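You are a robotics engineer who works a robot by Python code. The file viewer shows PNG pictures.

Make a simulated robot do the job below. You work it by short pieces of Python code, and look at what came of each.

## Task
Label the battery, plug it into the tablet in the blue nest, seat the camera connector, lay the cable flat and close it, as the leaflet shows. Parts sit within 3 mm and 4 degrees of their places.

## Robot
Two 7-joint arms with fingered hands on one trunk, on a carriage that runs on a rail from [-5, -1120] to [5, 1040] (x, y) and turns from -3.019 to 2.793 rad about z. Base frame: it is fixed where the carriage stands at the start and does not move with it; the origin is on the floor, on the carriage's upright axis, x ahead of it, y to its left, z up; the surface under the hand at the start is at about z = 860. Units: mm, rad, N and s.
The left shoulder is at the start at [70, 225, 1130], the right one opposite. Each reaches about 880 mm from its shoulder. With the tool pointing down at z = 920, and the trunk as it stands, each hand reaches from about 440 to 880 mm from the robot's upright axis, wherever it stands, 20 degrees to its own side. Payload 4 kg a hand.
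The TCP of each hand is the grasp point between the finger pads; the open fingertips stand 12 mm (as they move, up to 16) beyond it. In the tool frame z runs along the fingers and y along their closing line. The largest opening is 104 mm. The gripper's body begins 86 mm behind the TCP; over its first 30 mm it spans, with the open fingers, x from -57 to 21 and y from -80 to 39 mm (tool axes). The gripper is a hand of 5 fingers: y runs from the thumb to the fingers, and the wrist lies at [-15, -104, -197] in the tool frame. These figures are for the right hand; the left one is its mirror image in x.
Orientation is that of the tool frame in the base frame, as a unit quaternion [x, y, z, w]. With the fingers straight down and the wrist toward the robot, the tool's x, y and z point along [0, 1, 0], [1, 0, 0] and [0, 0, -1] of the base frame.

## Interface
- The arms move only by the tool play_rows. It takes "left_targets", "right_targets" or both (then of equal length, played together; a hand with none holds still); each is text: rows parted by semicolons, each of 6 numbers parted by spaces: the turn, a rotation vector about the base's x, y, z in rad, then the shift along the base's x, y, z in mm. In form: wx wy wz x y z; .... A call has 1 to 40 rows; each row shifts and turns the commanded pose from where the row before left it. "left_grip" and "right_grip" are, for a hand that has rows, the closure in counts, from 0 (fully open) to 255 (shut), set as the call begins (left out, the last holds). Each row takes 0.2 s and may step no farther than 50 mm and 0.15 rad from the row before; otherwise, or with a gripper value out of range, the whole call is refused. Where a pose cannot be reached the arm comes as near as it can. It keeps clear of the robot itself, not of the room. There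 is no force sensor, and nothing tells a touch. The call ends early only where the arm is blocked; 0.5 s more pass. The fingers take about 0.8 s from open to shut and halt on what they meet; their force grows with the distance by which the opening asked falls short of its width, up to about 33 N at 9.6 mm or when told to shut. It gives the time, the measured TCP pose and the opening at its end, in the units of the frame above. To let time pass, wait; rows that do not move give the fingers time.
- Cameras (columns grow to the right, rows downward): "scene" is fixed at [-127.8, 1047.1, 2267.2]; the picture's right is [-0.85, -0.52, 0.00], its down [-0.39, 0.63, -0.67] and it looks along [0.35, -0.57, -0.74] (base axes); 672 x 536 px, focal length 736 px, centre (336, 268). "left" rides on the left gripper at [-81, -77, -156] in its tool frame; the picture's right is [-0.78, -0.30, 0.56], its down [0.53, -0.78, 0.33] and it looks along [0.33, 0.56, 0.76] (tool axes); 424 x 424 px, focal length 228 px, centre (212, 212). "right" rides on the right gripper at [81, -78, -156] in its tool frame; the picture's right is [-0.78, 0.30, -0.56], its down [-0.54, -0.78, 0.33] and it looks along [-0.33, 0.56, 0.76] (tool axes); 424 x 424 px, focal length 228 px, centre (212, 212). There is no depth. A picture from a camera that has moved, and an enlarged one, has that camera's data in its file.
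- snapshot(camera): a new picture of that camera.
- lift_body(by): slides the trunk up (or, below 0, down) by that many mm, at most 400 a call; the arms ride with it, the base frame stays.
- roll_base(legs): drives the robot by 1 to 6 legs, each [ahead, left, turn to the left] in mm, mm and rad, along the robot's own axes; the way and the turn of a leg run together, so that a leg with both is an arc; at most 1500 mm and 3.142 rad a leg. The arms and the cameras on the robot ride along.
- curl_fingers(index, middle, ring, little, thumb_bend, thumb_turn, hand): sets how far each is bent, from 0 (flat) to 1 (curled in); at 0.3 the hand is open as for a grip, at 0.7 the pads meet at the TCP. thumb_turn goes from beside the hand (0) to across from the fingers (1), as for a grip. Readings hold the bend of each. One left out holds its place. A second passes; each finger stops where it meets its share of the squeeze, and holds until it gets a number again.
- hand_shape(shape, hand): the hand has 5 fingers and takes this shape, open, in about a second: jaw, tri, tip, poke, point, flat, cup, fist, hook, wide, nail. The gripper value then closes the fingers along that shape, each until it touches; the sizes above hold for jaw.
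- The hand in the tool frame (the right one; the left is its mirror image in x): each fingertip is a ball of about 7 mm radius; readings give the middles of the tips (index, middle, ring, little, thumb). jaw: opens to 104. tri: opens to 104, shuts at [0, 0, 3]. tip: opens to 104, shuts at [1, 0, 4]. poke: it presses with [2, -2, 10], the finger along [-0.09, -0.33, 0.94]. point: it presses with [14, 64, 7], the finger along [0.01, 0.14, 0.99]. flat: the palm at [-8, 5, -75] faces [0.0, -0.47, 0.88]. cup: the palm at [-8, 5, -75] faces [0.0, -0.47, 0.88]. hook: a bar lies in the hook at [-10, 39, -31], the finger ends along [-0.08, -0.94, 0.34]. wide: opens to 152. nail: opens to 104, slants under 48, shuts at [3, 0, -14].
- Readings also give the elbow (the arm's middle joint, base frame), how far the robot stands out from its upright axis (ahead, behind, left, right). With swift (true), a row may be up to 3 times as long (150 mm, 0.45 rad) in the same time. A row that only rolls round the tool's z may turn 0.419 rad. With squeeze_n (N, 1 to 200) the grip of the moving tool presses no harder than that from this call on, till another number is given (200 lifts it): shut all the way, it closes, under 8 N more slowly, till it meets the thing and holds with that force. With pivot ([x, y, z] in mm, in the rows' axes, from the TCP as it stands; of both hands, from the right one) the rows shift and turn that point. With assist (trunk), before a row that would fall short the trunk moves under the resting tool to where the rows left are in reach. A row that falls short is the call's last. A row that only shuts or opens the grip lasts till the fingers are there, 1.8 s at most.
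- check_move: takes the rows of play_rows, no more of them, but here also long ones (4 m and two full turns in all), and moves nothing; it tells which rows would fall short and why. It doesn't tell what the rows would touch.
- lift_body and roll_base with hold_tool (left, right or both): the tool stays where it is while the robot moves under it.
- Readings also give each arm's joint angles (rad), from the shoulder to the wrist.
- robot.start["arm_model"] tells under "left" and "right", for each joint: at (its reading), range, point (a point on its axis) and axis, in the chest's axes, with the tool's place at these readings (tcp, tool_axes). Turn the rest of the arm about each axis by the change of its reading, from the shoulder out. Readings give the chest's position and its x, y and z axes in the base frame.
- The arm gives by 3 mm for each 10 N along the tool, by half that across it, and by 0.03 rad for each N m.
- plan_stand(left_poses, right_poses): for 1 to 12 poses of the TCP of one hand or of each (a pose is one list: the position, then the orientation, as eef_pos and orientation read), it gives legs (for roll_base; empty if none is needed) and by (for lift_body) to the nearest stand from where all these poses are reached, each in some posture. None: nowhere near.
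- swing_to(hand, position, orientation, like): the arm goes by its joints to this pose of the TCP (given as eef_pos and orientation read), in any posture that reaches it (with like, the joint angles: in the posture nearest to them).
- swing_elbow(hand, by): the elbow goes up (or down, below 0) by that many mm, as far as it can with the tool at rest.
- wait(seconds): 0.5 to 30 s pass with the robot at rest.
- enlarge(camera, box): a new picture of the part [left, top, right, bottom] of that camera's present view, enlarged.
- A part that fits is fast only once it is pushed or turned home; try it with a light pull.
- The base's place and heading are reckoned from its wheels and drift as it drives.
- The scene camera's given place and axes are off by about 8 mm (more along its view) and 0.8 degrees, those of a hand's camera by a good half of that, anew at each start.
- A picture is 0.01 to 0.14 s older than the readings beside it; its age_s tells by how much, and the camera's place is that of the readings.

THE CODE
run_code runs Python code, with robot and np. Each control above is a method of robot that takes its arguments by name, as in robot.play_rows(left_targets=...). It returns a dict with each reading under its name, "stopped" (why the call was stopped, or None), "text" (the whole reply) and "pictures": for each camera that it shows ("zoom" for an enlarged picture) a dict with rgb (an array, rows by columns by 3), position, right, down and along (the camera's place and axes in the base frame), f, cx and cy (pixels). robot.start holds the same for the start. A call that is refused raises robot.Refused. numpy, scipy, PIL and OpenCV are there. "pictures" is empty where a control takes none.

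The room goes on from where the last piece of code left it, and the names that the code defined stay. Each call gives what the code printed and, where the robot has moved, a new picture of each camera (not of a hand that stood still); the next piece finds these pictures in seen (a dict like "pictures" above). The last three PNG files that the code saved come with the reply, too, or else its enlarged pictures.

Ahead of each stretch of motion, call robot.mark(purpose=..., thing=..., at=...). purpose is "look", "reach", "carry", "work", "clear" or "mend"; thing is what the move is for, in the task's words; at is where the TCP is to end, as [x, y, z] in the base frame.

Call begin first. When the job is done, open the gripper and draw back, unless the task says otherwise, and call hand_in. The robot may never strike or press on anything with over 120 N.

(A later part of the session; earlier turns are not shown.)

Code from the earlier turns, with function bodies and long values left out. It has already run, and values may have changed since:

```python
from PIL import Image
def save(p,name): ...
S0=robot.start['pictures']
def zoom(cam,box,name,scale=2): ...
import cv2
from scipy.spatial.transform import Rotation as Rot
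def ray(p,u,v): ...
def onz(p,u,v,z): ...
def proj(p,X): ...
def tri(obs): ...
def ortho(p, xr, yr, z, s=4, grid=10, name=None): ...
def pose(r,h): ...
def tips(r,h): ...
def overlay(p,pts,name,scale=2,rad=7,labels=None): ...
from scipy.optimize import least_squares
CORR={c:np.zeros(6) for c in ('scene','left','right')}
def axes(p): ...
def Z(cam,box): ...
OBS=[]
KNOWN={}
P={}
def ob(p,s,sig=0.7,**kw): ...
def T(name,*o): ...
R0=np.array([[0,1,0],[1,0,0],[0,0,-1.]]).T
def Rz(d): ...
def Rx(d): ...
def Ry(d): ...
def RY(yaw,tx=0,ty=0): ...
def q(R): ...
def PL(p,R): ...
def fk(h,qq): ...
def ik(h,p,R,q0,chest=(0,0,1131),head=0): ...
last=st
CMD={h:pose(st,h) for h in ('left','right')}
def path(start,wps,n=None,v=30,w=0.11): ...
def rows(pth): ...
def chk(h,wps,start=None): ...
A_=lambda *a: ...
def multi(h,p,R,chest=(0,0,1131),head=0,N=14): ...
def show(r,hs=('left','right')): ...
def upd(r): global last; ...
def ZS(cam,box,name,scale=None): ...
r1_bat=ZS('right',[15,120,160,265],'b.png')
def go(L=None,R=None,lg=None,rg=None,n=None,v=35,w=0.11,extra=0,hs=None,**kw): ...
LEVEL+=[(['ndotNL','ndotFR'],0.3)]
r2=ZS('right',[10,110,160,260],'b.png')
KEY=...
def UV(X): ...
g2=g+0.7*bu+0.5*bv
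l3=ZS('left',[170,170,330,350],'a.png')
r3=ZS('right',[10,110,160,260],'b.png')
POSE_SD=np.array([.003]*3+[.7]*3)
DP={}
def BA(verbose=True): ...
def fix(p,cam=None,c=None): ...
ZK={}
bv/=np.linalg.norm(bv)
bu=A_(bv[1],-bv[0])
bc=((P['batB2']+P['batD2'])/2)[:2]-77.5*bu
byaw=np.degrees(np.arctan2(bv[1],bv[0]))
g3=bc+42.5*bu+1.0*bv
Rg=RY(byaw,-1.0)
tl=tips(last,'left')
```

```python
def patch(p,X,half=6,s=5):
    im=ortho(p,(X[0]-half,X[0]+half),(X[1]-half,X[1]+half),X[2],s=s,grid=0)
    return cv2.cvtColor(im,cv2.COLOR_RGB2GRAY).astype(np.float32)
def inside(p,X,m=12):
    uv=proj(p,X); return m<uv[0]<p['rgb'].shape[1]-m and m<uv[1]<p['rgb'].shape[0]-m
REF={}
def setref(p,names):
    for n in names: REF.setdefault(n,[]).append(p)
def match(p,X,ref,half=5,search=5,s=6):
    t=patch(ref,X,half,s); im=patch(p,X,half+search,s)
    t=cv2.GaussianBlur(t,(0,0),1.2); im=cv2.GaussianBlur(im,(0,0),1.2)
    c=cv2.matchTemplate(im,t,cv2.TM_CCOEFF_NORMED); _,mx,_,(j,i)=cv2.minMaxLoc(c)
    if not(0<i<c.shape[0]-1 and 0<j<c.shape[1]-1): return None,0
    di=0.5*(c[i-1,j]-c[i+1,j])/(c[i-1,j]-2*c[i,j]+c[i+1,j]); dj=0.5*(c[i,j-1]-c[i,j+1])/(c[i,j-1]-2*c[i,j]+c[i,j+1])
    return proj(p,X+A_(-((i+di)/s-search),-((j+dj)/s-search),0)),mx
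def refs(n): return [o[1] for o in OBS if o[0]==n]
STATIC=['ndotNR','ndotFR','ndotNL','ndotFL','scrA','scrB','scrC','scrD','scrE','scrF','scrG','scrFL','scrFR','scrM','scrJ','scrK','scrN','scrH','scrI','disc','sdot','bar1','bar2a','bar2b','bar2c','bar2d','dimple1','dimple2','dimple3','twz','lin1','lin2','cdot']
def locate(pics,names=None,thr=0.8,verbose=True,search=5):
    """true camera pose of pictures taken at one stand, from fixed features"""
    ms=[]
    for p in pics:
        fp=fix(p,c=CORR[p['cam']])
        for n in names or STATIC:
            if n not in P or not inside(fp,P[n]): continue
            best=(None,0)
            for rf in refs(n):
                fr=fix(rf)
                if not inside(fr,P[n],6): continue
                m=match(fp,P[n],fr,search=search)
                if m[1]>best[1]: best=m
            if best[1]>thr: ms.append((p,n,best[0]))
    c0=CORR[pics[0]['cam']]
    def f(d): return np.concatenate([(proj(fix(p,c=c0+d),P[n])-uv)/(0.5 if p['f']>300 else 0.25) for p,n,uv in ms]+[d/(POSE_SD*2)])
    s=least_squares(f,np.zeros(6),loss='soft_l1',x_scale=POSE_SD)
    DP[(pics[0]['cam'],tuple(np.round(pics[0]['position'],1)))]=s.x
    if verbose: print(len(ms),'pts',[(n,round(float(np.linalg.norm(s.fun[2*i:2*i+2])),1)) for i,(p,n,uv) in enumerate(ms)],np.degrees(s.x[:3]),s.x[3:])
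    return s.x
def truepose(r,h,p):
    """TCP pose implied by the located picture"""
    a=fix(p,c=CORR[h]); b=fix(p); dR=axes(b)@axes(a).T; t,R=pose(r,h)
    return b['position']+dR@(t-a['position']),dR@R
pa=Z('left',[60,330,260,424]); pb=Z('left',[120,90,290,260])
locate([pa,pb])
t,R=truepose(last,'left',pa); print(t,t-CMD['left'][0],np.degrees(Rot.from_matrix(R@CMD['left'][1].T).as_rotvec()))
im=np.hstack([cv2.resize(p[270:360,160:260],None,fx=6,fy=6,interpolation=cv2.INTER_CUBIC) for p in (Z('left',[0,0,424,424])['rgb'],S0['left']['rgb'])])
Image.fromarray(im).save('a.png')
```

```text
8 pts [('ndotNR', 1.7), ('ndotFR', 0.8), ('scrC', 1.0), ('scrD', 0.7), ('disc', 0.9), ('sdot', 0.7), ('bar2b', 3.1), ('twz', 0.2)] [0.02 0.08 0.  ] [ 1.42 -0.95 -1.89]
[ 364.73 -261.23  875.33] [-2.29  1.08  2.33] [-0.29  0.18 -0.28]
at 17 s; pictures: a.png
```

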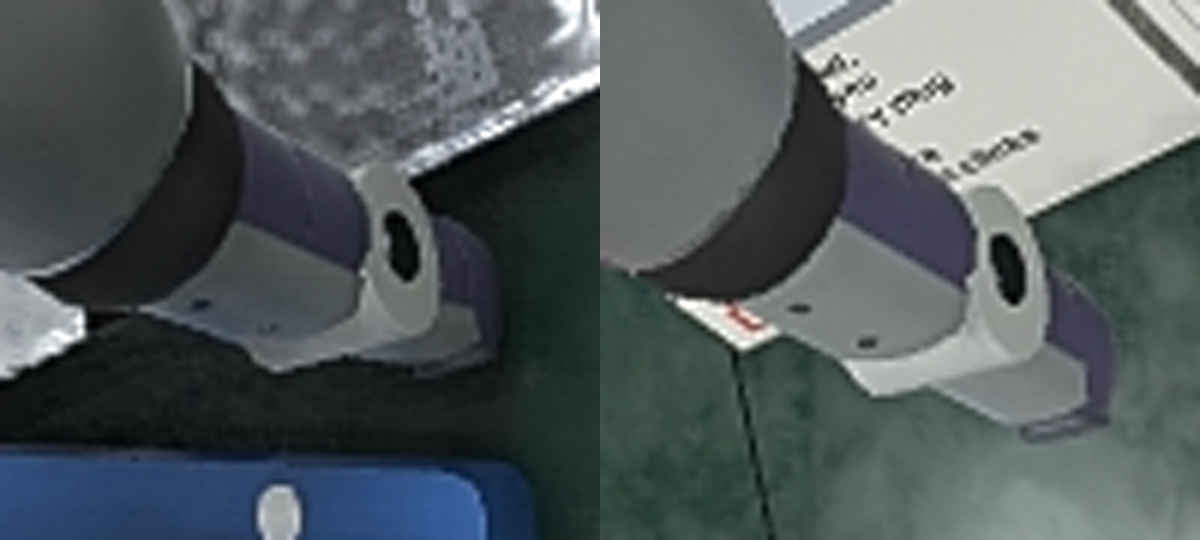

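```python
def where(h='left',boxes=([60,330,260,424],[120,90,290,260]),**kw):
    pics=[Z(h,b) for b in boxes]; locate(pics,**kw)
    t,R=truepose(last,h,pics[0]); print('true',t,t-CMD[h][0],np.degrees(Rot.from_matrix(R@CMD[h][1].T).as_rotvec()))
    return t,R
r=go(L=[(A_(g3[0],g3[1],871),Rg)],n=2)
t,R=where()
l5=ZS('left',[170,170,330,350],'a.png')
r5=ZS('right',[25,165,95,235],'b.png')
```

```text
rows 2
t 18.0 stopped None
left [ 367.2 -261.   873.6] err [0.18 1.3  2.6 ] [-0.73 -0.08 -0.36] gap 90.3 q [1.388, -0.12, -1.599, 1.667, 1.012, -1.009, 0.635] elbow [398.4, 165.2, 1067.2]
   tips [[0.3, 52.0, 4.3], [8.7, -4.0, -46.9], [24.8, -7.3, -56.3], [36.6, -7.5, -61.5], [-0.3, -53.1, 3.0]] [0.35, 0.93, 0.95, 0.96, 0.35, 0.98]
8 pts [('ndotNR', 1.4), ('ndotFR', 0.8), ('scrC', 0.7), ('scrD', 0.9), ('disc', 1.2), ('sdot', 0.5), ('bar2b', 0.4), ('twz', 0.9)] [-0.11  0.01  0.03] [ 0.74 -0.03  0.14]
true [ 366.69 -260.71  873.  ] [-0.32  1.59  2.  ] [-0.62 -0.08 -0.32]
at 18 s; pictures: scene, a.png, b.png
```

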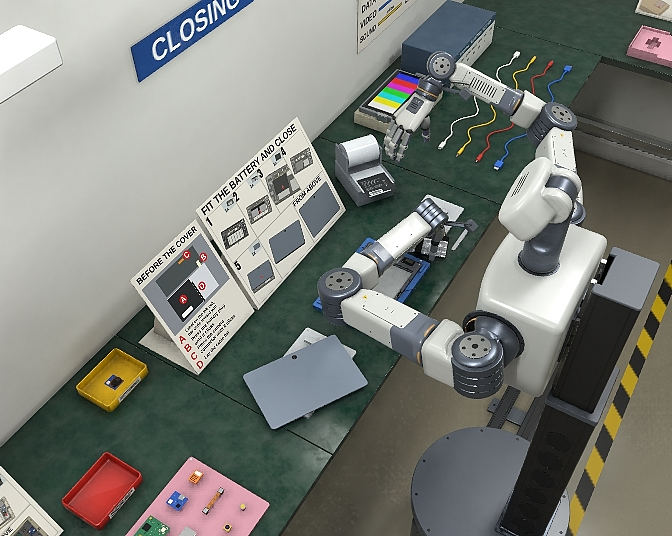

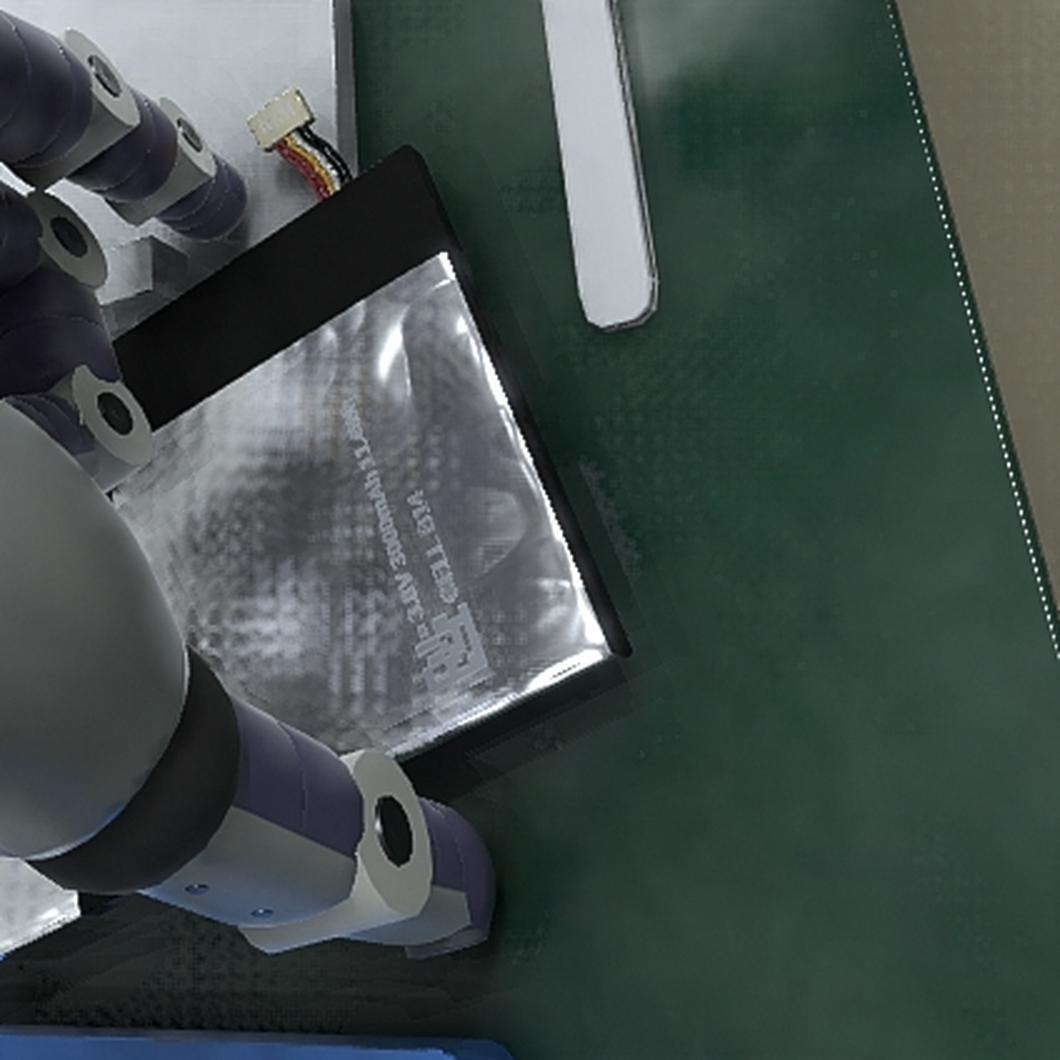

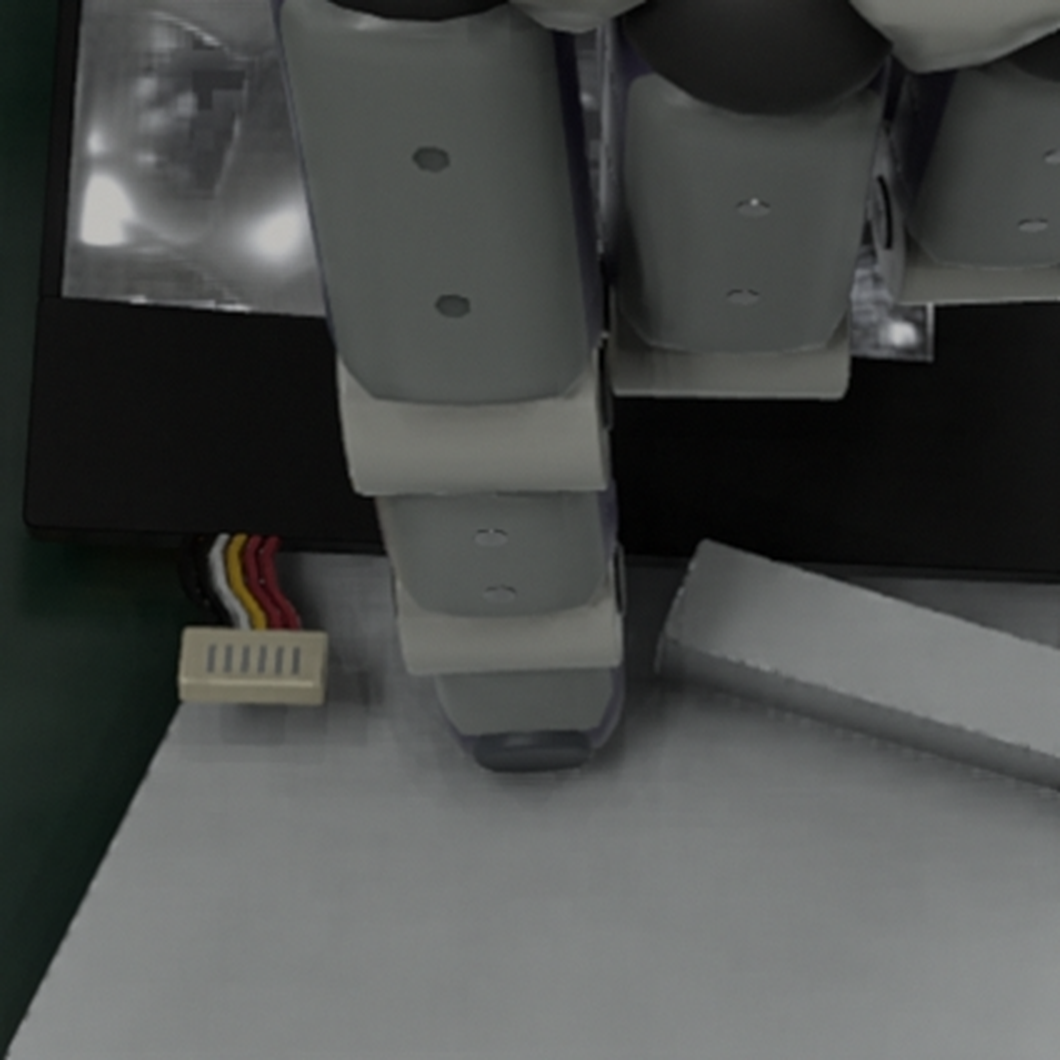

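```python
robot.mark(purpose='reach',thing='battery',at=[g3[0],g3[1],873])
r=go(L=[(A_(g3[0],g3[1],873),Rg)],n=1,extra=7,lg=255,squeeze_n=14)
tl=tips(last,'left');print('index',UV(tl[0]),'thumb',UV(tl[4]))
l5=ZS('left',[170,170,330,350],'a.png')
r5=ZS('right',[25,165,95,235],'b.png')
```

```text
rows 8
t 20.1 stopped None
left [ 367.7 -262.   878. ] err [0.68 0.3  5.  ] [-1.09 -0.02 -0.25] gap 71.9 q [1.391, -0.12, -1.593, 1.669, 1.014, -1.012, 0.637] elbow [400.1, 164.1, 1069.9]
   tips [[0.1, 37.3, 3.3], [9.1, -3.7, -53.3], [24.8, -7.4, -60.8], [36.2, -8.1, -67.1], [-1.7, -46.1, 4.3]] [0.46, 0.97, 0.99, 1.0, 0.39, 0.99]
index [ 41.83  38.32 876.03] thumb [ 43.29 -45.   872.07]
at 20 s; pictures: scene, left, a.png, b.png
```

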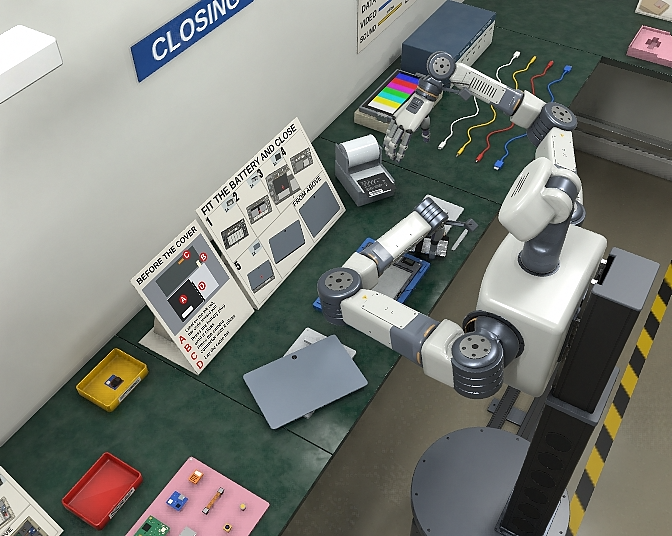

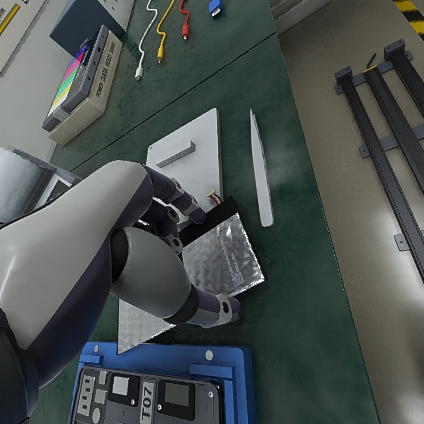

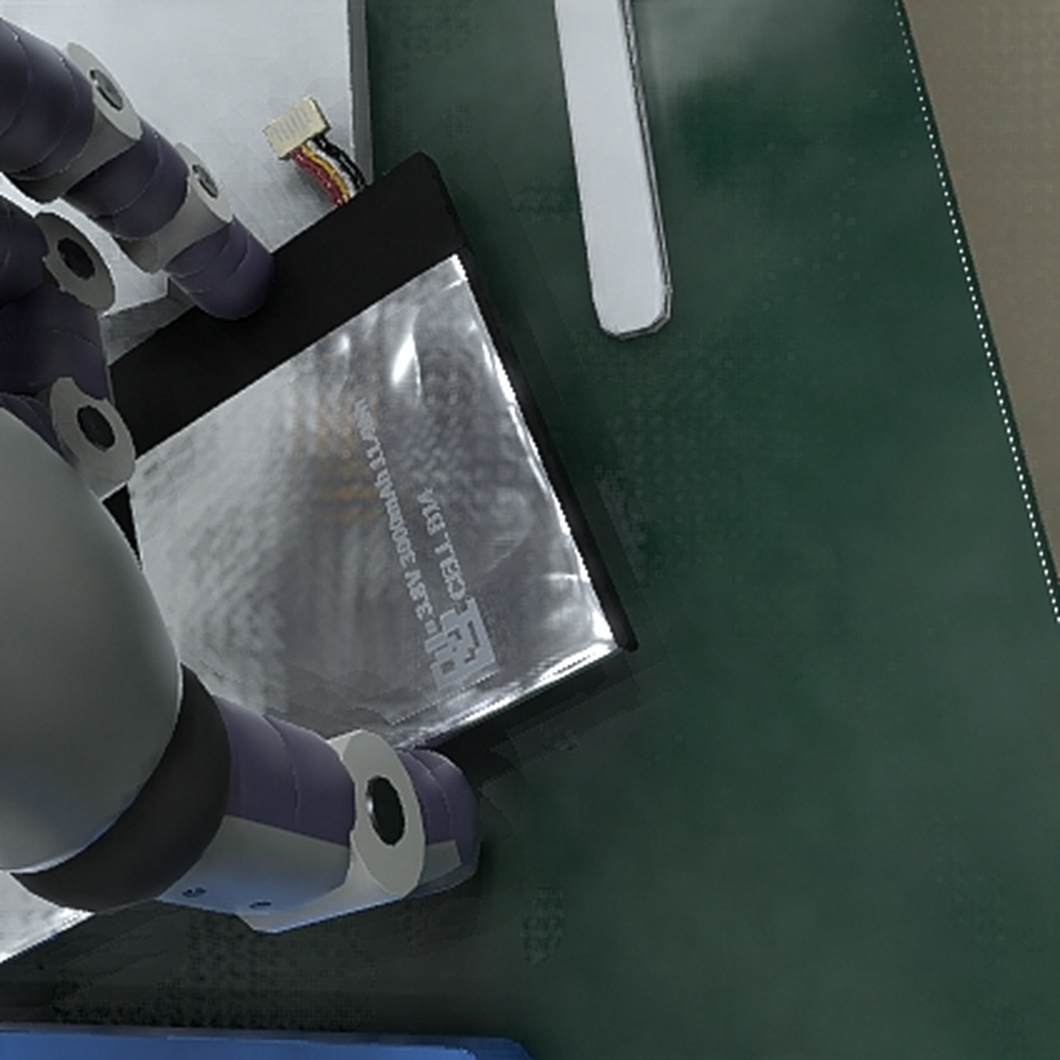

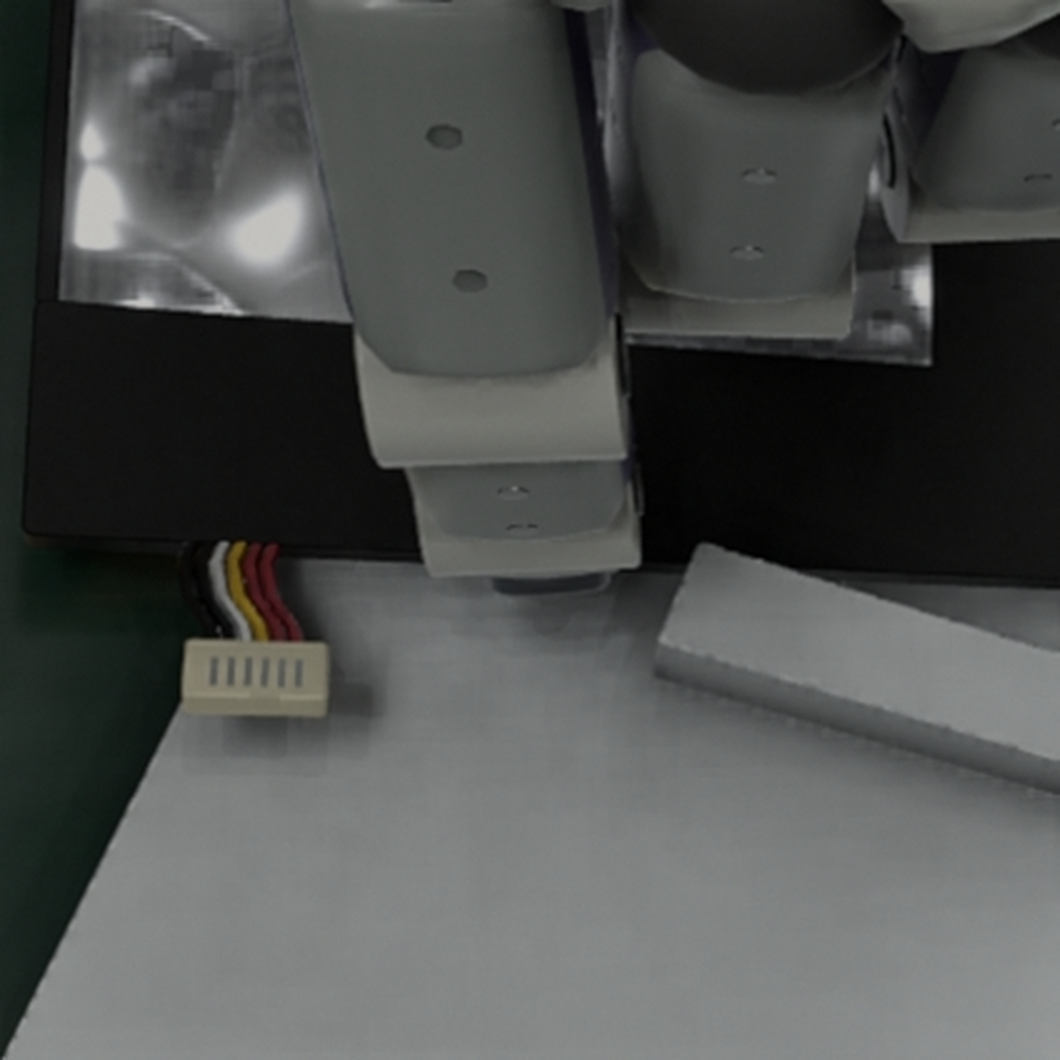

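```python
robot.mark(purpose='clear',thing='battery',at=[385,-256,900])
r=go(L=[(A_(g3[0],g3[1],878),Rg,2),(A_(g3[0]+3,g3[1]+1,892),Rg,8),(A_(g3[0]+18,g3[1]+6,900),Rg,12)],lg=42,squeeze_n=200)
for i,o in enumerate(OBS):
    if o[0] in KNOWN: OBS[i]=o[:4]+(6,)
ZK={'sdot':(864.5,0.3)}
BA(KEY+['batB2','batD2'])
l6=ZS('left',[170,90,370,380],'a.png')
r6=ZS('right',[10,110,160,260],'b.png')
```

```text
rows 8
t 22.6 stopped None
left [ 384.8 -256.6  899.9] err [-0.22 -0.3  -0.1 ] [-0.08  0.26 -0.24] gap 92.5 q [1.445, -0.105, -1.557, 1.644, 1.11, -1.025, 0.574] elbow [402.6, 172.3, 1085.6]
   tips [[-0.5, 46.7, 6.1], [8.8, -4.2, -47.7], [25.2, -7.3, -56.0], [36.9, -8.8, -62.1], [0.1, -52.4, 3.0]] [0.36, 0.93, 0.95, 0.96, 0.36, 0.98]
scene [ 0.66 -0.08  0.42] [-0.8   0.19 -1.86] sd [0.1  0.11 0.11] [3.58 3.21 3.43]
left [-0.48  0.09 -0.21] [3.57 2.21 4.14] sd [0.16 0.15 0.14] [0.81 0.83 0.87]
right [ 0.05 -0.69  0.1 ] [-2.02  0.07  7.2 ] sd [0.15 0.15 0.14] [0.96 0.87 0.98]
bar2b [ 390.58 -297.21  873.26] [0.76 0.74 0.61]
bar2c [ 390.34 -306.82  873.09] [0.76 0.75 0.61]
batA [ 491.84 -261.52  870.8 ] [0.74 0.76 0.68]
batB [ 342.54 -304.61  868.08] [0.78 0.76 0.69]
batB2 [ 345.72 -310.8   868.69] [0.83 0.83 0.86]
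batD [ 320.28 -227.55  871.15] [0.75 0.73 0.74]
batD2 [ 320.98 -234.38  873.02] [0.78 0.76 0.87]
c1far [ 485.56 -243.02  870.63] [0.72 0.74 0.67]
c1in [ 416.7  -262.84  869.9 ] [0.72 0.73 0.68]
c1near [ 399.94 -205.39  872.42] [0.72 0.72 0.72]
c2far [ 338.42 -285.28  868.79] [0.77 0.74 0.71]
c2in [ 399.63 -267.78  869.58] [0.74 0.72 0.68]
c2near [ 383.09 -209.7   871.4 ] [0.74 0.74 0.72]
lab1 [ 648.78 -330.79  918.65] [0.85 0.89 0.61]
lab2 [ 599.7  -403.82  918.49] [0.9  0.96 0.63]
lab3 [ 534.86 -360.08  918.24] [0.78 0.8  0.57]
lab4 [ 583.94 -287.1   918.23] [0.75 0.78 0.59]
lfBR [ 641.5  -263.3   863.98] [0.93 0.91 0.9 ]
ndotNR [ 370.77 -189.55  871.65] [0.7  0.68 0.66]
plug [ 361.07 -313.48  874.72] [0.78 0.75 0.67]
scrFL [508.19  12.86 875.64] [0.79 0.77 0.7 ]
scrFR [ 507.23 -130.21  875.69] [0.71 0.72 0.69]
sdot [ 469.72 -433.62  864.64] [0.9  0.87 0.31]
cost 65.67226401441184 678 [('bar2c', 'left', [0.1, -1.2])]
at 23 s; pictures: scene, left, a.png, b.png
```

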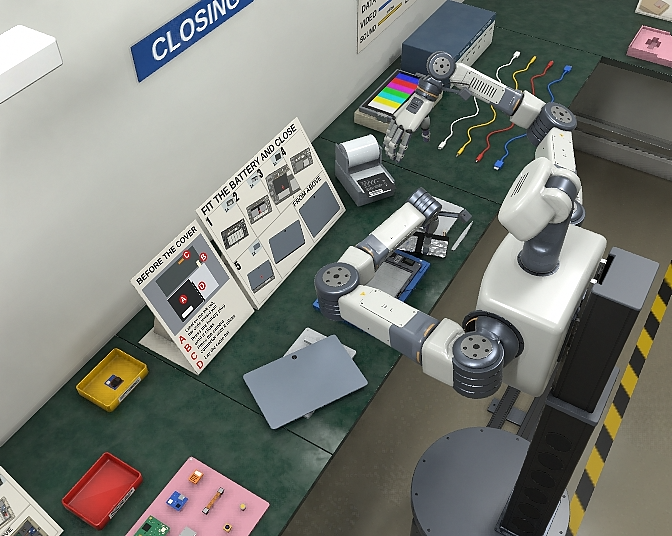

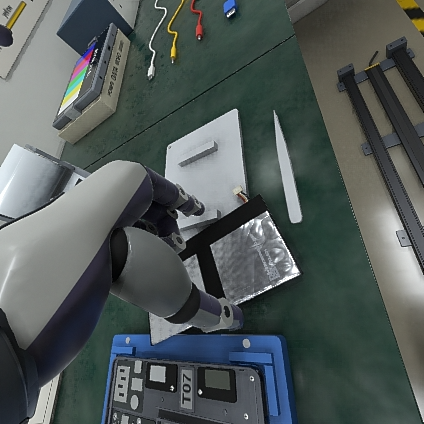

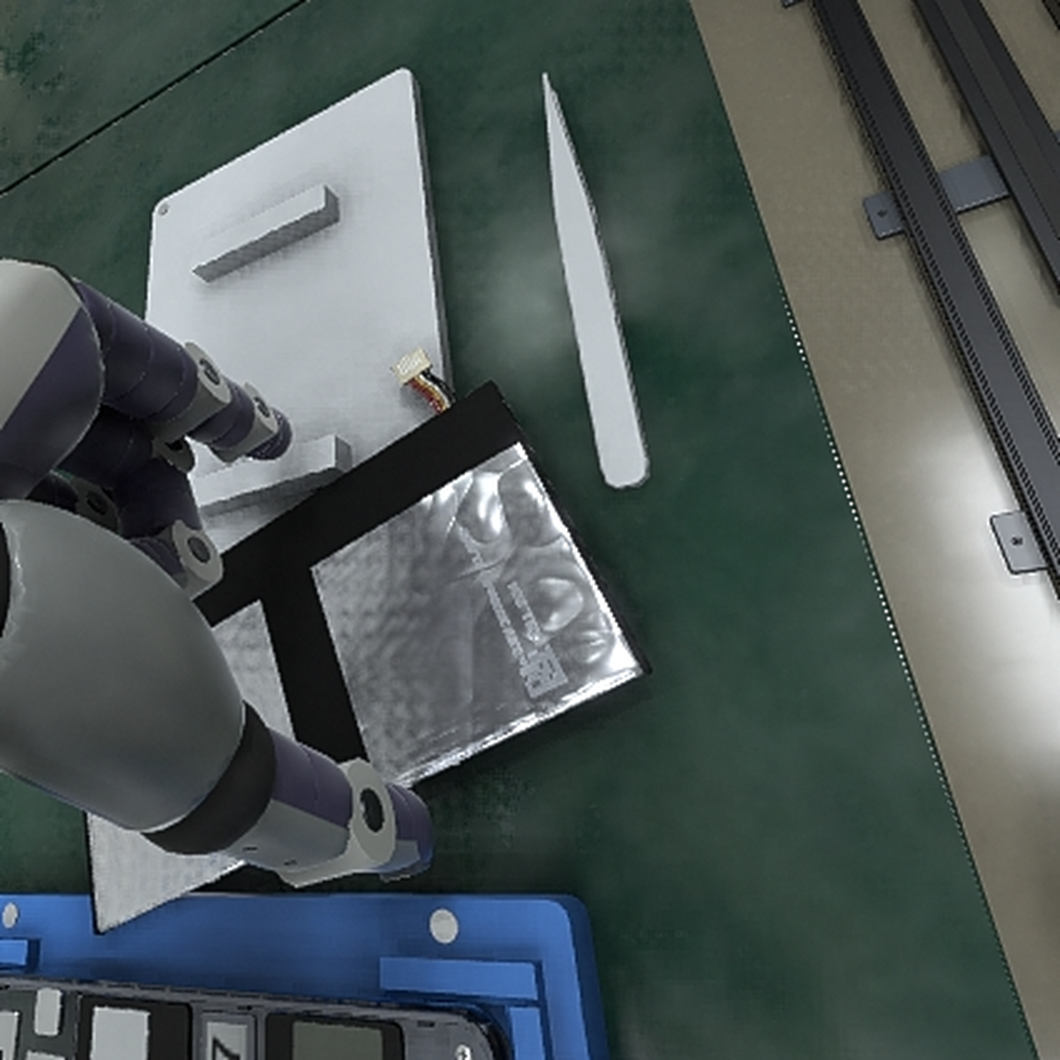

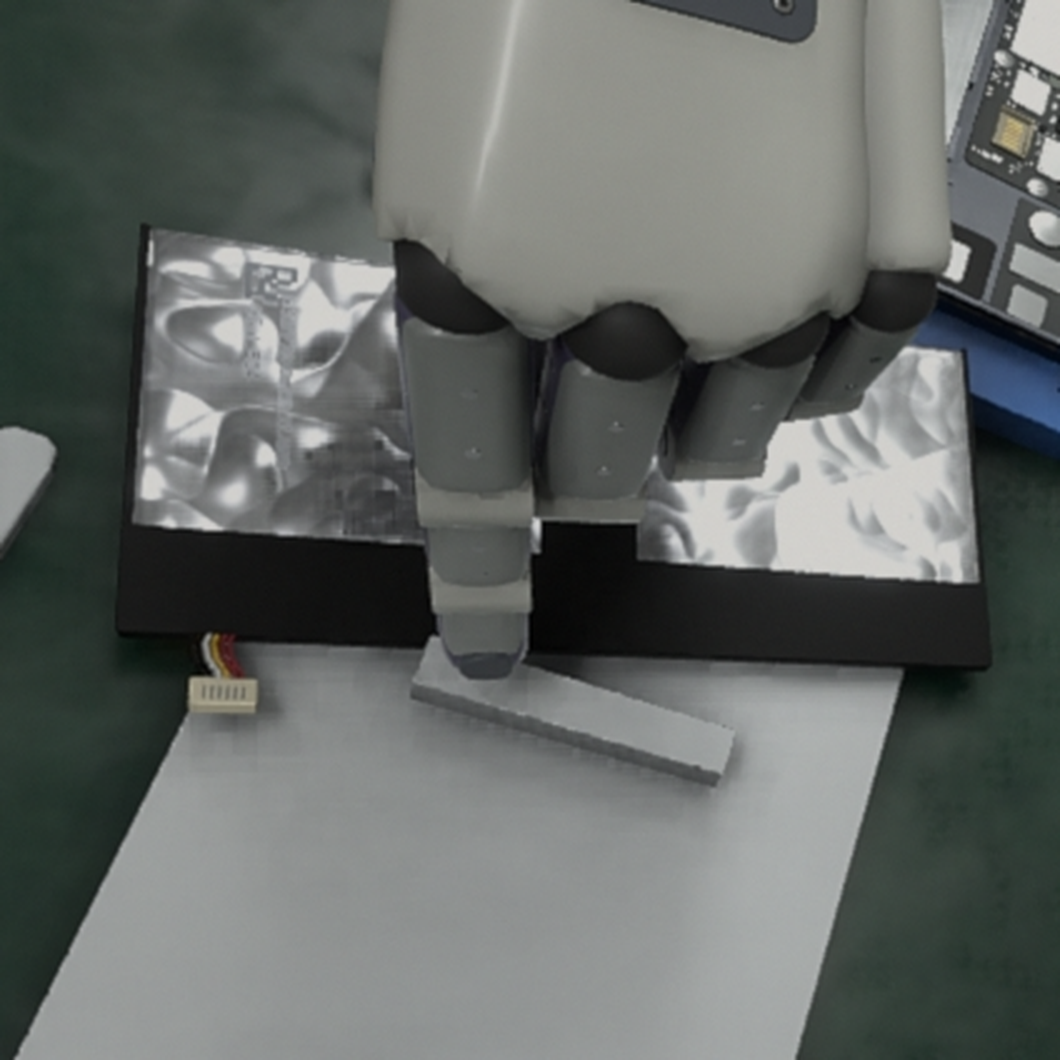

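```python
# battery frame: X = along its length to the plug end (u), Y = toward the plug edge (v), Z up, origin at the top's middle
eu=P['batB']-P['batA']; eu/=np.linalg.norm(eu); ev=P['batB']-P['batD']; ev-=eu*(ev@eu); ev/=np.linalg.norm(ev); ew=np.cross(eu,ev); o_=(P['batA']+P['batD'])/2
BM={n:np.array([eu,ev,ew])@(P[n]-o_) for n in ('batA','batB','batD','c1in','c2in','c1far','c2far','c1near','c2near','plug')}
BM['batC']=A_(-77.5,-40,0); print({n:v.round(1).tolist() for n,v in BM.items()})
def fitpose(model,obs,x0,planar=False):
    def unpack(x): return x[:3],Rot.from_euler('ZYX',x[3:],degrees=True).as_matrix()
    def f(x):
        t,R=unpack(x); e=[(proj(fix(p),t+R@model[n])-np.array(uv)/s) for p,s,d in obs for n,uv in d.items()]
        return np.concatenate(e+[(x-x0)*np.array([1e-3,1e-3,10 if planar else 1e-3,1e-3]+[10 if planar else 1e-3]*2)])
    s=least_squares(f,np.array(x0,float),loss='soft_l1'); print('pose',s.x,'rms px',np.sqrt(np.mean(s.fun[:-6]**2)).round(2))
    return unpack(s.x)
locate([l6]); locate([r6])
bt,bR=fitpose(BM,[(l6,2.5,dict(batB=(491,380),batD=(651,671),c2in=(312,567),c2far=(521,443),c1in=(259,600),batC=(99,934))),(r6,2.5,dict(batB=(116,629),batA=(991,660),c2far=(133,523),c1far=(979,583),c1in=(638,560),batD=(142,225),batC=(967,349)))],A_(407,-248,870,-162,0,0))
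print({n:(bt+bR@BM[n]).round(1).tolist() for n in ('batA','batB','batC','batD')})
a=ortho(fix(l6),(270,520),(-440,-170),864.2,s=4,grid=10,name='a.png')
a=ortho(fix(r1_bat),(270,520),(-440,-170),864.2,s=4,grid=10,name='b.png')
```

```text
{'batA': [-77.7, 40.1, 0.0], 'batB': [77.7, 40.1, 0.0], 'batD': [77.7, -40.1, -0.0], 'c1in': [-5.1, 20.6, -0.4], 'c2in': [12.6, 20.6, -0.4], 'c1far': [-76.8, 20.6, -0.9], 'c2far': [76.3, 20.4, -0.1], 'c1near': [-5.0, -39.3, -0.1], 'c2near': [12.4, -39.8, -0.9], 'plug': [62.3, 53.5, 6.9], 'batC': [-77.5, -40.0, 0.0]}
5 pts [('ndotNR', 0.4), ('sdot', 0.4), ('bar2b', 0.4), ('bar2c', 0.6), ('twz', 0.9)] [ 0.04  0.07 -0.03] [ 1.37  0.02 -0.16]
4 pts [('scrF', 0.3), ('bar2a', 0.6), ('bar2c', 1.5), ('bar2d', 0.8)] [-0.03 -0.1  -0.07] [-0.29 -0.13 -0.78]
pose [ 407.2  -248.55  871.04 -162.03    1.34   -1.69] rms px 0.57
{'batA': [493.5, -262.7, 871.7], 'batB': [345.7, -310.7, 868.0], 'batC': [468.5, -186.6, 874.0], 'batD': [320.9, -234.4, 870.4]}
at 23 s; pictures: a.png, b.png
```

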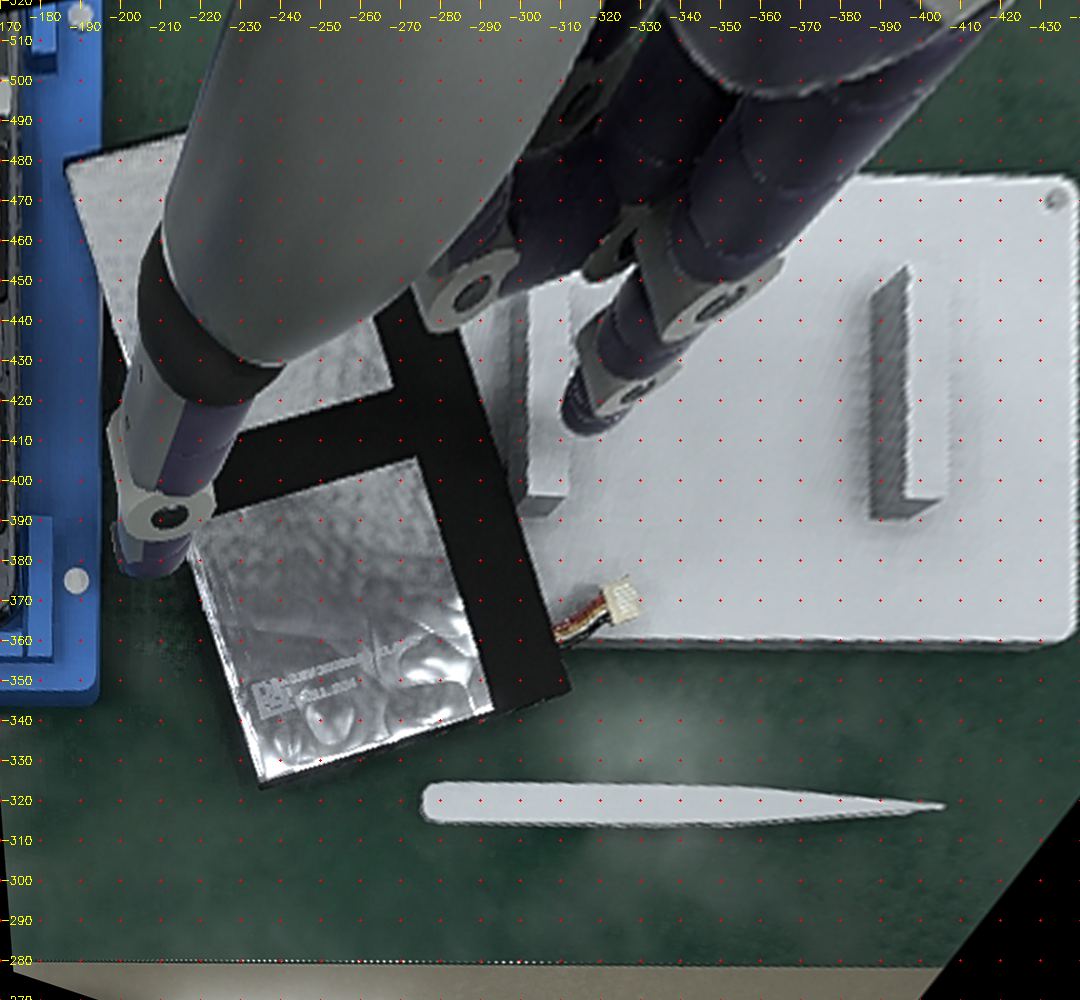

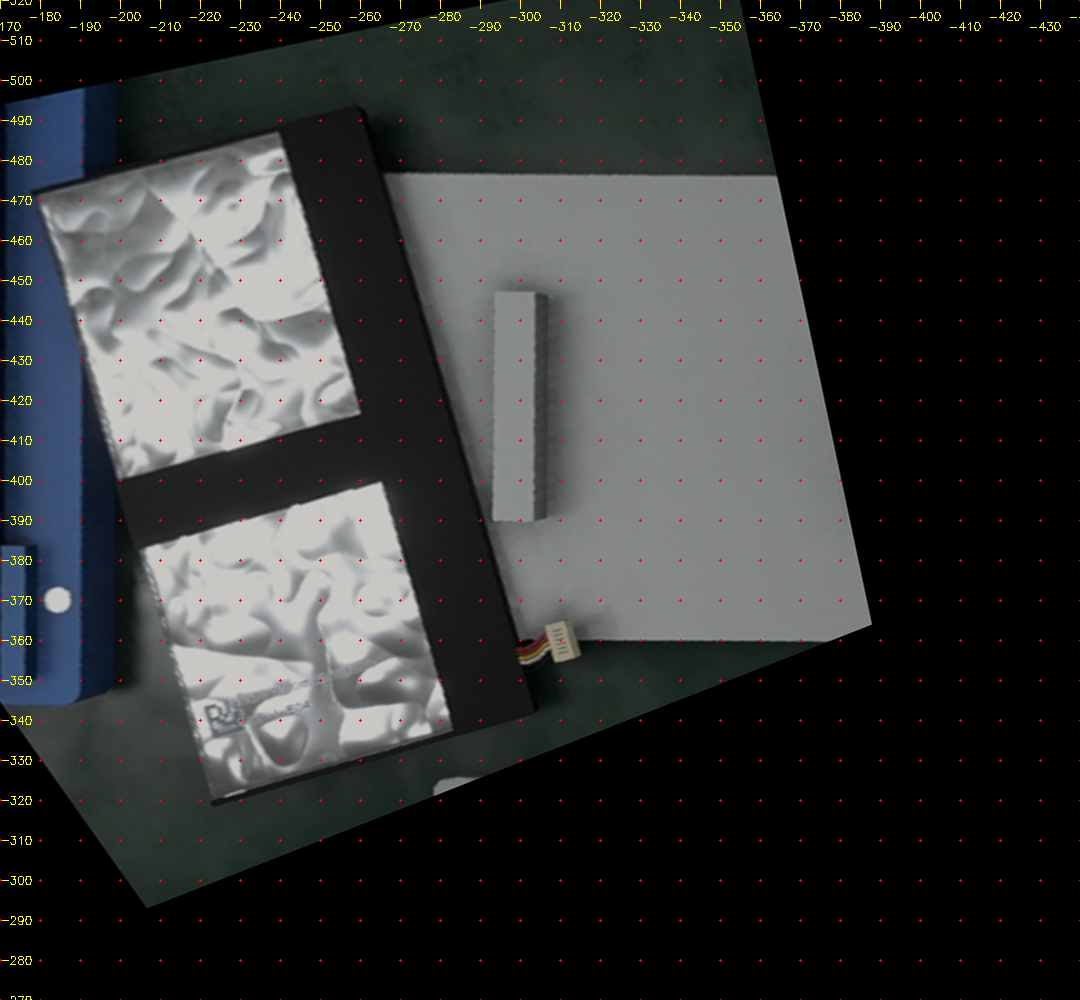

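```python
def hold(t,R,half,roll=15,vL=0,vR=0,tipz=5.5,zL=0,zR=0,pitch=0):
    """TCP poses of both hands whose index and thumb sides touch the two short ends of a plate (frame t,R: X to its right end, Y away, Z up)"""
    out={}
    B=R@Rz(90)   # plate frame turned so that x is away, y is left
    for h,sg,v,z in (('left',1,vL,zL),('right',-1,vR,zR)):
        Rt=B@Rx(-sg*roll)@R0@Rx(pitch)
        c=t+R@A_(-sg*half,v,z)
        out[h]=(c-Rt@A_(0,0,tipz),Rt)
    return out
def PF(x,y,z,yaw): return A_(x,y,z),Rz(yaw-90)
seq=[PF(407,-248.5,900,-72),PF(407,-248.5,871,-72),PF(407,-235,915,-65),PF(412,-150,925,-30),PF(411,-57,920,0),PF(411,-57,885,0)]
H_=hold(*seq[-1],85); print(H_['left'][0],H_['left'][1]@A_(15,-104,-197),H_['right'][1]@A_(-15,-104,-197))
def trace(seqs,chest,head,verbose=True):
    res={}
    for h in ('left','right'):
        q0=np.array(last[h+'_joint angles']); prev=CMD[h]; worst=9;eb=0
        for tg in seqs[h]:
            for pp in path(prev,[tg],n=4)[1:]:
                q0,e,mg,el=ik(h,pp[0],pp[1],q0,chest,head)
            prev=tg; worst=min(worst,mg); eb=max(eb,e)
            if verbose: print('  ',h[0],q0,round(e,1),round(mg,2),el.round())
        res[h]=(round(worst,2),round(eb,1))
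    return res
for dz in (150,280):
    print(dz); trace({h:[hold(*s,85,20)[h] for s in seq] for h in ('left','right')},(0,0,1131+dz),0)
```

```text
[411.    29.42 890.31] [-104.     65.48  186.41] [-104.    -65.48  186.41]
150
   l [ 1.09 -0.09 -1.42  1.    1.56 -0.9  -0.26] 0.0 0.31 [ 370.  174. 1128.]
   l [ 1.05 -0.12 -1.43  0.92  1.57 -0.88 -0.33] 0.0 0.29 [ 362.  166. 1116.]
   l [ 1.08  0.03 -1.4   1.22  1.4  -0.88  0.01] 0.0 0.43 [ 371.  216. 1123.]
   l [ 0.84  0.44 -1.27  1.9   0.66 -1.05  0.96] 0.0 0.61 [ 309.  352. 1075.]
   l [ 0.64  0.67 -1.26  2.27  0.22 -1.34  1.54] 0.0 0.24 [ 241.  422. 1063.]
   l [ 0.45  0.63 -1.14  2.2   0.13 -1.27  1.43] 0.0 0.32 [ 202.  412. 1028.]
   r [-0.53  0.09 -0.14  2.51 -0.59 -1.54  1.43] 0.0 0.01 [ -83. -251.  978.]
   r [-0.55  0.14 -0.16  2.43 -0.58 -1.47  1.53] 0.0 0.08 [ -91. -268.  984.]
   r [-0.5   0.07 -0.12  2.51 -0.54 -1.5   1.29] 12.9 0.0 [ -77. -245.  974.]
   r [-0.37  0.58 -0.17  2.51  0.05 -1.38  1.2 ] 3.1 0.0 [ -16. -408. 1007.]
   r [ 0.3   0.98 -0.84  2.34  0.38 -1.09  1.29] 0.0 0.17 [ 141. -500. 1093.]
   r [ 0.26  0.97 -0.9   2.27  0.3  -1.    1.31] 0.0 0.25 [ 135. -496. 1086.]
280
   l [ 0.92 -0.3  -1.4   0.44  1.71 -0.81 -0.76] 0.1 0.1 [ 325.  104. 1220.]
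   l [ 0.91 -0.4  -1.52  0.21  1.96 -0.78 -0.96] 5.3 0.0 [ 311.   74. 1224.]
   l [ 0.89 -0.09 -1.42  0.85  1.48 -0.73 -0.35] 0.0 0.31 [ 334.  175. 1202.]
   l [ 0.54  0.35 -1.17  1.62  0.51 -0.83  0.72] 0.0 0.75 [ 245.  324. 1136.]
   l [ 0.14  0.5  -0.93  1.95 -0.02 -1.02  1.22] 0.0 0.56 [ 124.  375. 1110.]
   l [ 0.11  0.48 -0.93  1.85 -0.06 -0.92  1.22] 0.0 0.67 [ 115.  366. 1104.]
   r [-0.57  0.17 -0.18  2.12  2.51  1.22 -1.39] 0.0 0.35 [ -95. -277. 1118.]
   r [-0.56  0.15 -0.18  2.03  2.49  1.15 -1.34] 0.0 0.38 [ -92. -273. 1115.]
   r [-0.59  0.22 -0.18  2.18  2.59  1.18 -1.49] 0.0 0.28 [ -99. -295. 1123.]
   r [ 0.17  1.06 -1.2   2.17  2.86  1.12 -1.  ] 4.7 0.0 [ 109. -512. 1231.]
   r [ 1.41  0.67 -2.57  2.01  2.86  0.87 -0.48] 2.2 0.0 [ 337. -429. 1352.]
   r [ 1.19  0.75 -2.35  1.91  2.86  0.81 -0.65] 0.2 0.0 [ 305. -446. 1303.]
at 23 s; pictures: none, as the robot has not moved
```

```python
TH=A_(0,-14,5)   # right thumb tip in its tool frame (to be read)
def hold2(t,R,hl,hr,roll=15,vL=-2,vR=-8,tipL=A_(0,0,6),zL=0,zR=0,back=0):
    B=R@Rz(90)
    RL=B@Rx(-roll)@R0; RR=B@Rz(90)@R0@Rx(back)
    return {'left':(t+R@A_(-hl,vL,zL)-RL@tipL,RL),'right':(t+R@A_(hr,vR,zR)-RR@TH,RR)}
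for dz in (60,130):
    print(dz); sq={h:[hold2(*s,85,85)[h] for s in seq] for h in ('left','right')}
    sq['right']+=[(A_(566,-328,960),RY(56)),(A_(566,-328,922),RY(56)),(A_(380,-24,888),RY(90))]
    print(trace(sq,(0,0,1131+dz),0))
```

```text
60
   l [ 1.26 -0.03 -1.43  1.23  1.5  -0.96 -0.02] 0.0 0.37 [ 394.  195. 1090.]
   l [ 1.21 -0.04 -1.44  1.19  1.48 -0.93 -0.06] 0.0 0.36 [ 388.  192. 1073.]
   l [ 1.26  0.07 -1.42  1.4   1.37 -0.96  0.21] 0.0 0.47 [ 395.  228. 1091.]
   l [ 1.22  0.44 -1.43  2.02  0.82 -1.16  1.17] 0.0 0.49 [ 367.  353. 1085.]
   l [ 1.33  0.64 -1.65  2.39  0.59 -1.47  1.88] 0.0 0.12 [ 345.  413. 1121.]
   l [ 1.14  0.65 -1.6   2.35  0.45 -1.47  1.81] 0.0 0.16 [ 327.  415. 1074.]
   r [-0.08  1.7  -0.41  2.51  0.76 -0.7   0.95] 23.2 0.0 [  91. -563. 1226.]
   r [-0.31  1.62 -0.28  2.51  0.54 -0.75  1.04] 13.7 0.0 [  92. -565. 1195.]
   r [-0.1   1.78 -0.35  2.51  0.89 -0.61  0.81] 19.6 0.0 [  95. -559. 1252.]
   r [ 0.44  1.32 -0.6   2.39  1.39 -0.99 -0.13] 0.0 0.12 [ 125. -552. 1112.]
   r [ 1.03  1.   -1.16  2.13  1.64 -1.11 -0.57] 0.0 0.38 [ 245. -501. 1095.]
   r [ 0.96  0.99 -1.18  2.1   1.58 -1.06 -0.62] 0.0 0.41 [ 240. -499. 1081.]
   r [ 1.05  1.12 -0.96  1.58  1.73 -1.17 -0.65] 0.0 0.84 [ 218. -523. 1120.]
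   r [ 0.94  1.09 -0.91  1.56  1.68 -1.13 -0.69] 0.0 0.88 [ 215. -519. 1100.]
   r [ 1.02  0.72 -1.3   2.13  1.33 -1.07 -0.27] 0.0 0.38 [ 302. -434. 1054.]
{'left': (np.float64(0.12), np.float64(0.0)), 'right': (np.float64(0.0), np.float64(23.2))}
130
   l [ 1.13 -0.06 -1.44  1.13  1.44 -0.9  -0.13] 0.0 0.34 [ 377.  186. 1119.]
   l [ 1.08 -0.07 -1.44  1.07  1.44 -0.87 -0.19] 0.0 0.33 [ 369.  180. 1104.]
   l [ 1.12  0.05 -1.42  1.32  1.29 -0.91  0.13] 0.0 0.45 [ 378.  222. 1115.]
   l [ 0.97  0.43 -1.36  1.95  0.65 -1.13  1.05] 0.0 0.56 [ 334.  348. 1084.]
   l [ 0.93  0.65 -1.49  2.3   0.32 -1.46  1.69] 0.0 0.21 [ 297.  415. 1092.]
   l [ 0.71  0.64 -1.37  2.24  0.2  -1.41  1.57] 0.0 0.28 [ 260.  411. 1048.]
   r [ 0.36  1.51 -1.09  2.49  0.3  -0.81  1.12] 0.0 0.02 [  92. -563. 1228.]
   r [ 0.18  1.44 -0.98  2.43  0.22 -0.8   1.12] 0.0 0.08 [  92. -560. 1204.]
   r [ 0.23  1.54 -0.89  2.5   0.46 -0.74  0.92] 0.0 0.02 [  88. -564. 1238.]
   r [ 0.47  1.31 -0.88  2.31  1.22 -0.81 -0.15] 0.0 0.2 [ 128. -550. 1175.]
   r [ 0.83  0.96 -1.13  2.06  1.51 -1.05 -0.67] 0.0 0.45 [ 231. -493. 1126.]
   r [ 0.77  0.94 -1.15  2.01  1.46 -1.01 -0.72] 0.0 0.51 [ 226. -488. 1111.]
   r [ 0.84  1.06 -0.85  1.54  1.64 -1.1  -0.72] 0.0 0.91 [ 213. -514. 1151.]
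   r [ 0.74  1.01 -0.8   1.49  1.6  -1.07 -0.77] 0.0 0.94 [ 210. -506. 1129.]
   r [ 0.81  0.68 -1.25  2.03  1.2  -1.03 -0.4 ] 0.0 0.48 [ 273. -425. 1075.]
{'left': (np.float64(0.21), np.float64(0.0)), 'right': (np.float64(0.02), np.float64(0.0))}
at 23 s; pictures: none, as the robot has not moved
```

```python
robot.mark(purpose='reach',thing='battery',at=[328,-266,874])
r=upd(robot.lift_body(by=160,hold_tool='both')); show(r); print(r['chest position'])
r=upd(robot.curl_fingers(index=0.95,middle=0.95,ring=0.95,little=0.95,thumb_bend=0.62,thumb_turn=1.0,hand='right')); show(r,['right'])
s1=ZS('scene',[370,90,470,170],'a.png')
overlay(fix(s1),tips(last,'right'),'a.png')
```

```text
t 25.6 stopped None
left [ 385.4 -257.3  899.4] err [ 0.38 -1.   -0.6 ] [-0.08  0.26 -0.24] gap 92.5 q [1.183, -0.119, -1.772, 1.477, 0.855, -0.799, 0.571] elbow [378.8, 165.8, 1157.3]
   tips [[-0.5, 46.7, 6.1], [8.8, -4.2, -47.7], [25.2, -7.3, -56.0], [36.9, -8.8, -62.1], [0.1, -52.4, 3.0]] [0.36, 0.93, 0.95, 0.96, 0.36, 0.98]
right [ 509.2 -380.8 1054.3] err [-0.8 -0.8 -0.7] [-0.14 -0.21 -0.06] gap 103.7 q [1.309, 1.283, -1.344, 1.545, 2.08, -1.246, -1.164] elbow [179.9, -546.5, 1261.0]
   tips [[6.2, 57.6, 3.1], [-10.5, 58.7, 4.7], [-27.2, 59.2, 0.2], [-43.0, 57.4, -18.5], [-0.2, -59.0, 2.2]] [0.3, 0.3, 0.3, 0.3, 0.3, 0.97]
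[-0.2, 1.4, 1288.8]
t 26.8 stopped None
right [ 509.1 -380.9 1054.9] err [-0.9 -0.9 -0.1] [-0.14 -0.21 -0.06] gap 7.4 q [1.309, 1.283, -1.342, 1.545, 2.08, -1.246, -1.162] elbow [183.0, -546.4, 1260.6]
   tips [[6.1, 2.9, 2.1], [-10.0, 3.4, -7.8], [-26.8, 2.7, -6.6], [-40.6, 5.6, -12.9], [0.5, -18.0, 2.6]] [0.72, 0.74, 0.73, 0.71, 0.62, 1.0]
at 27 s; pictures: scene, right, a.png
```

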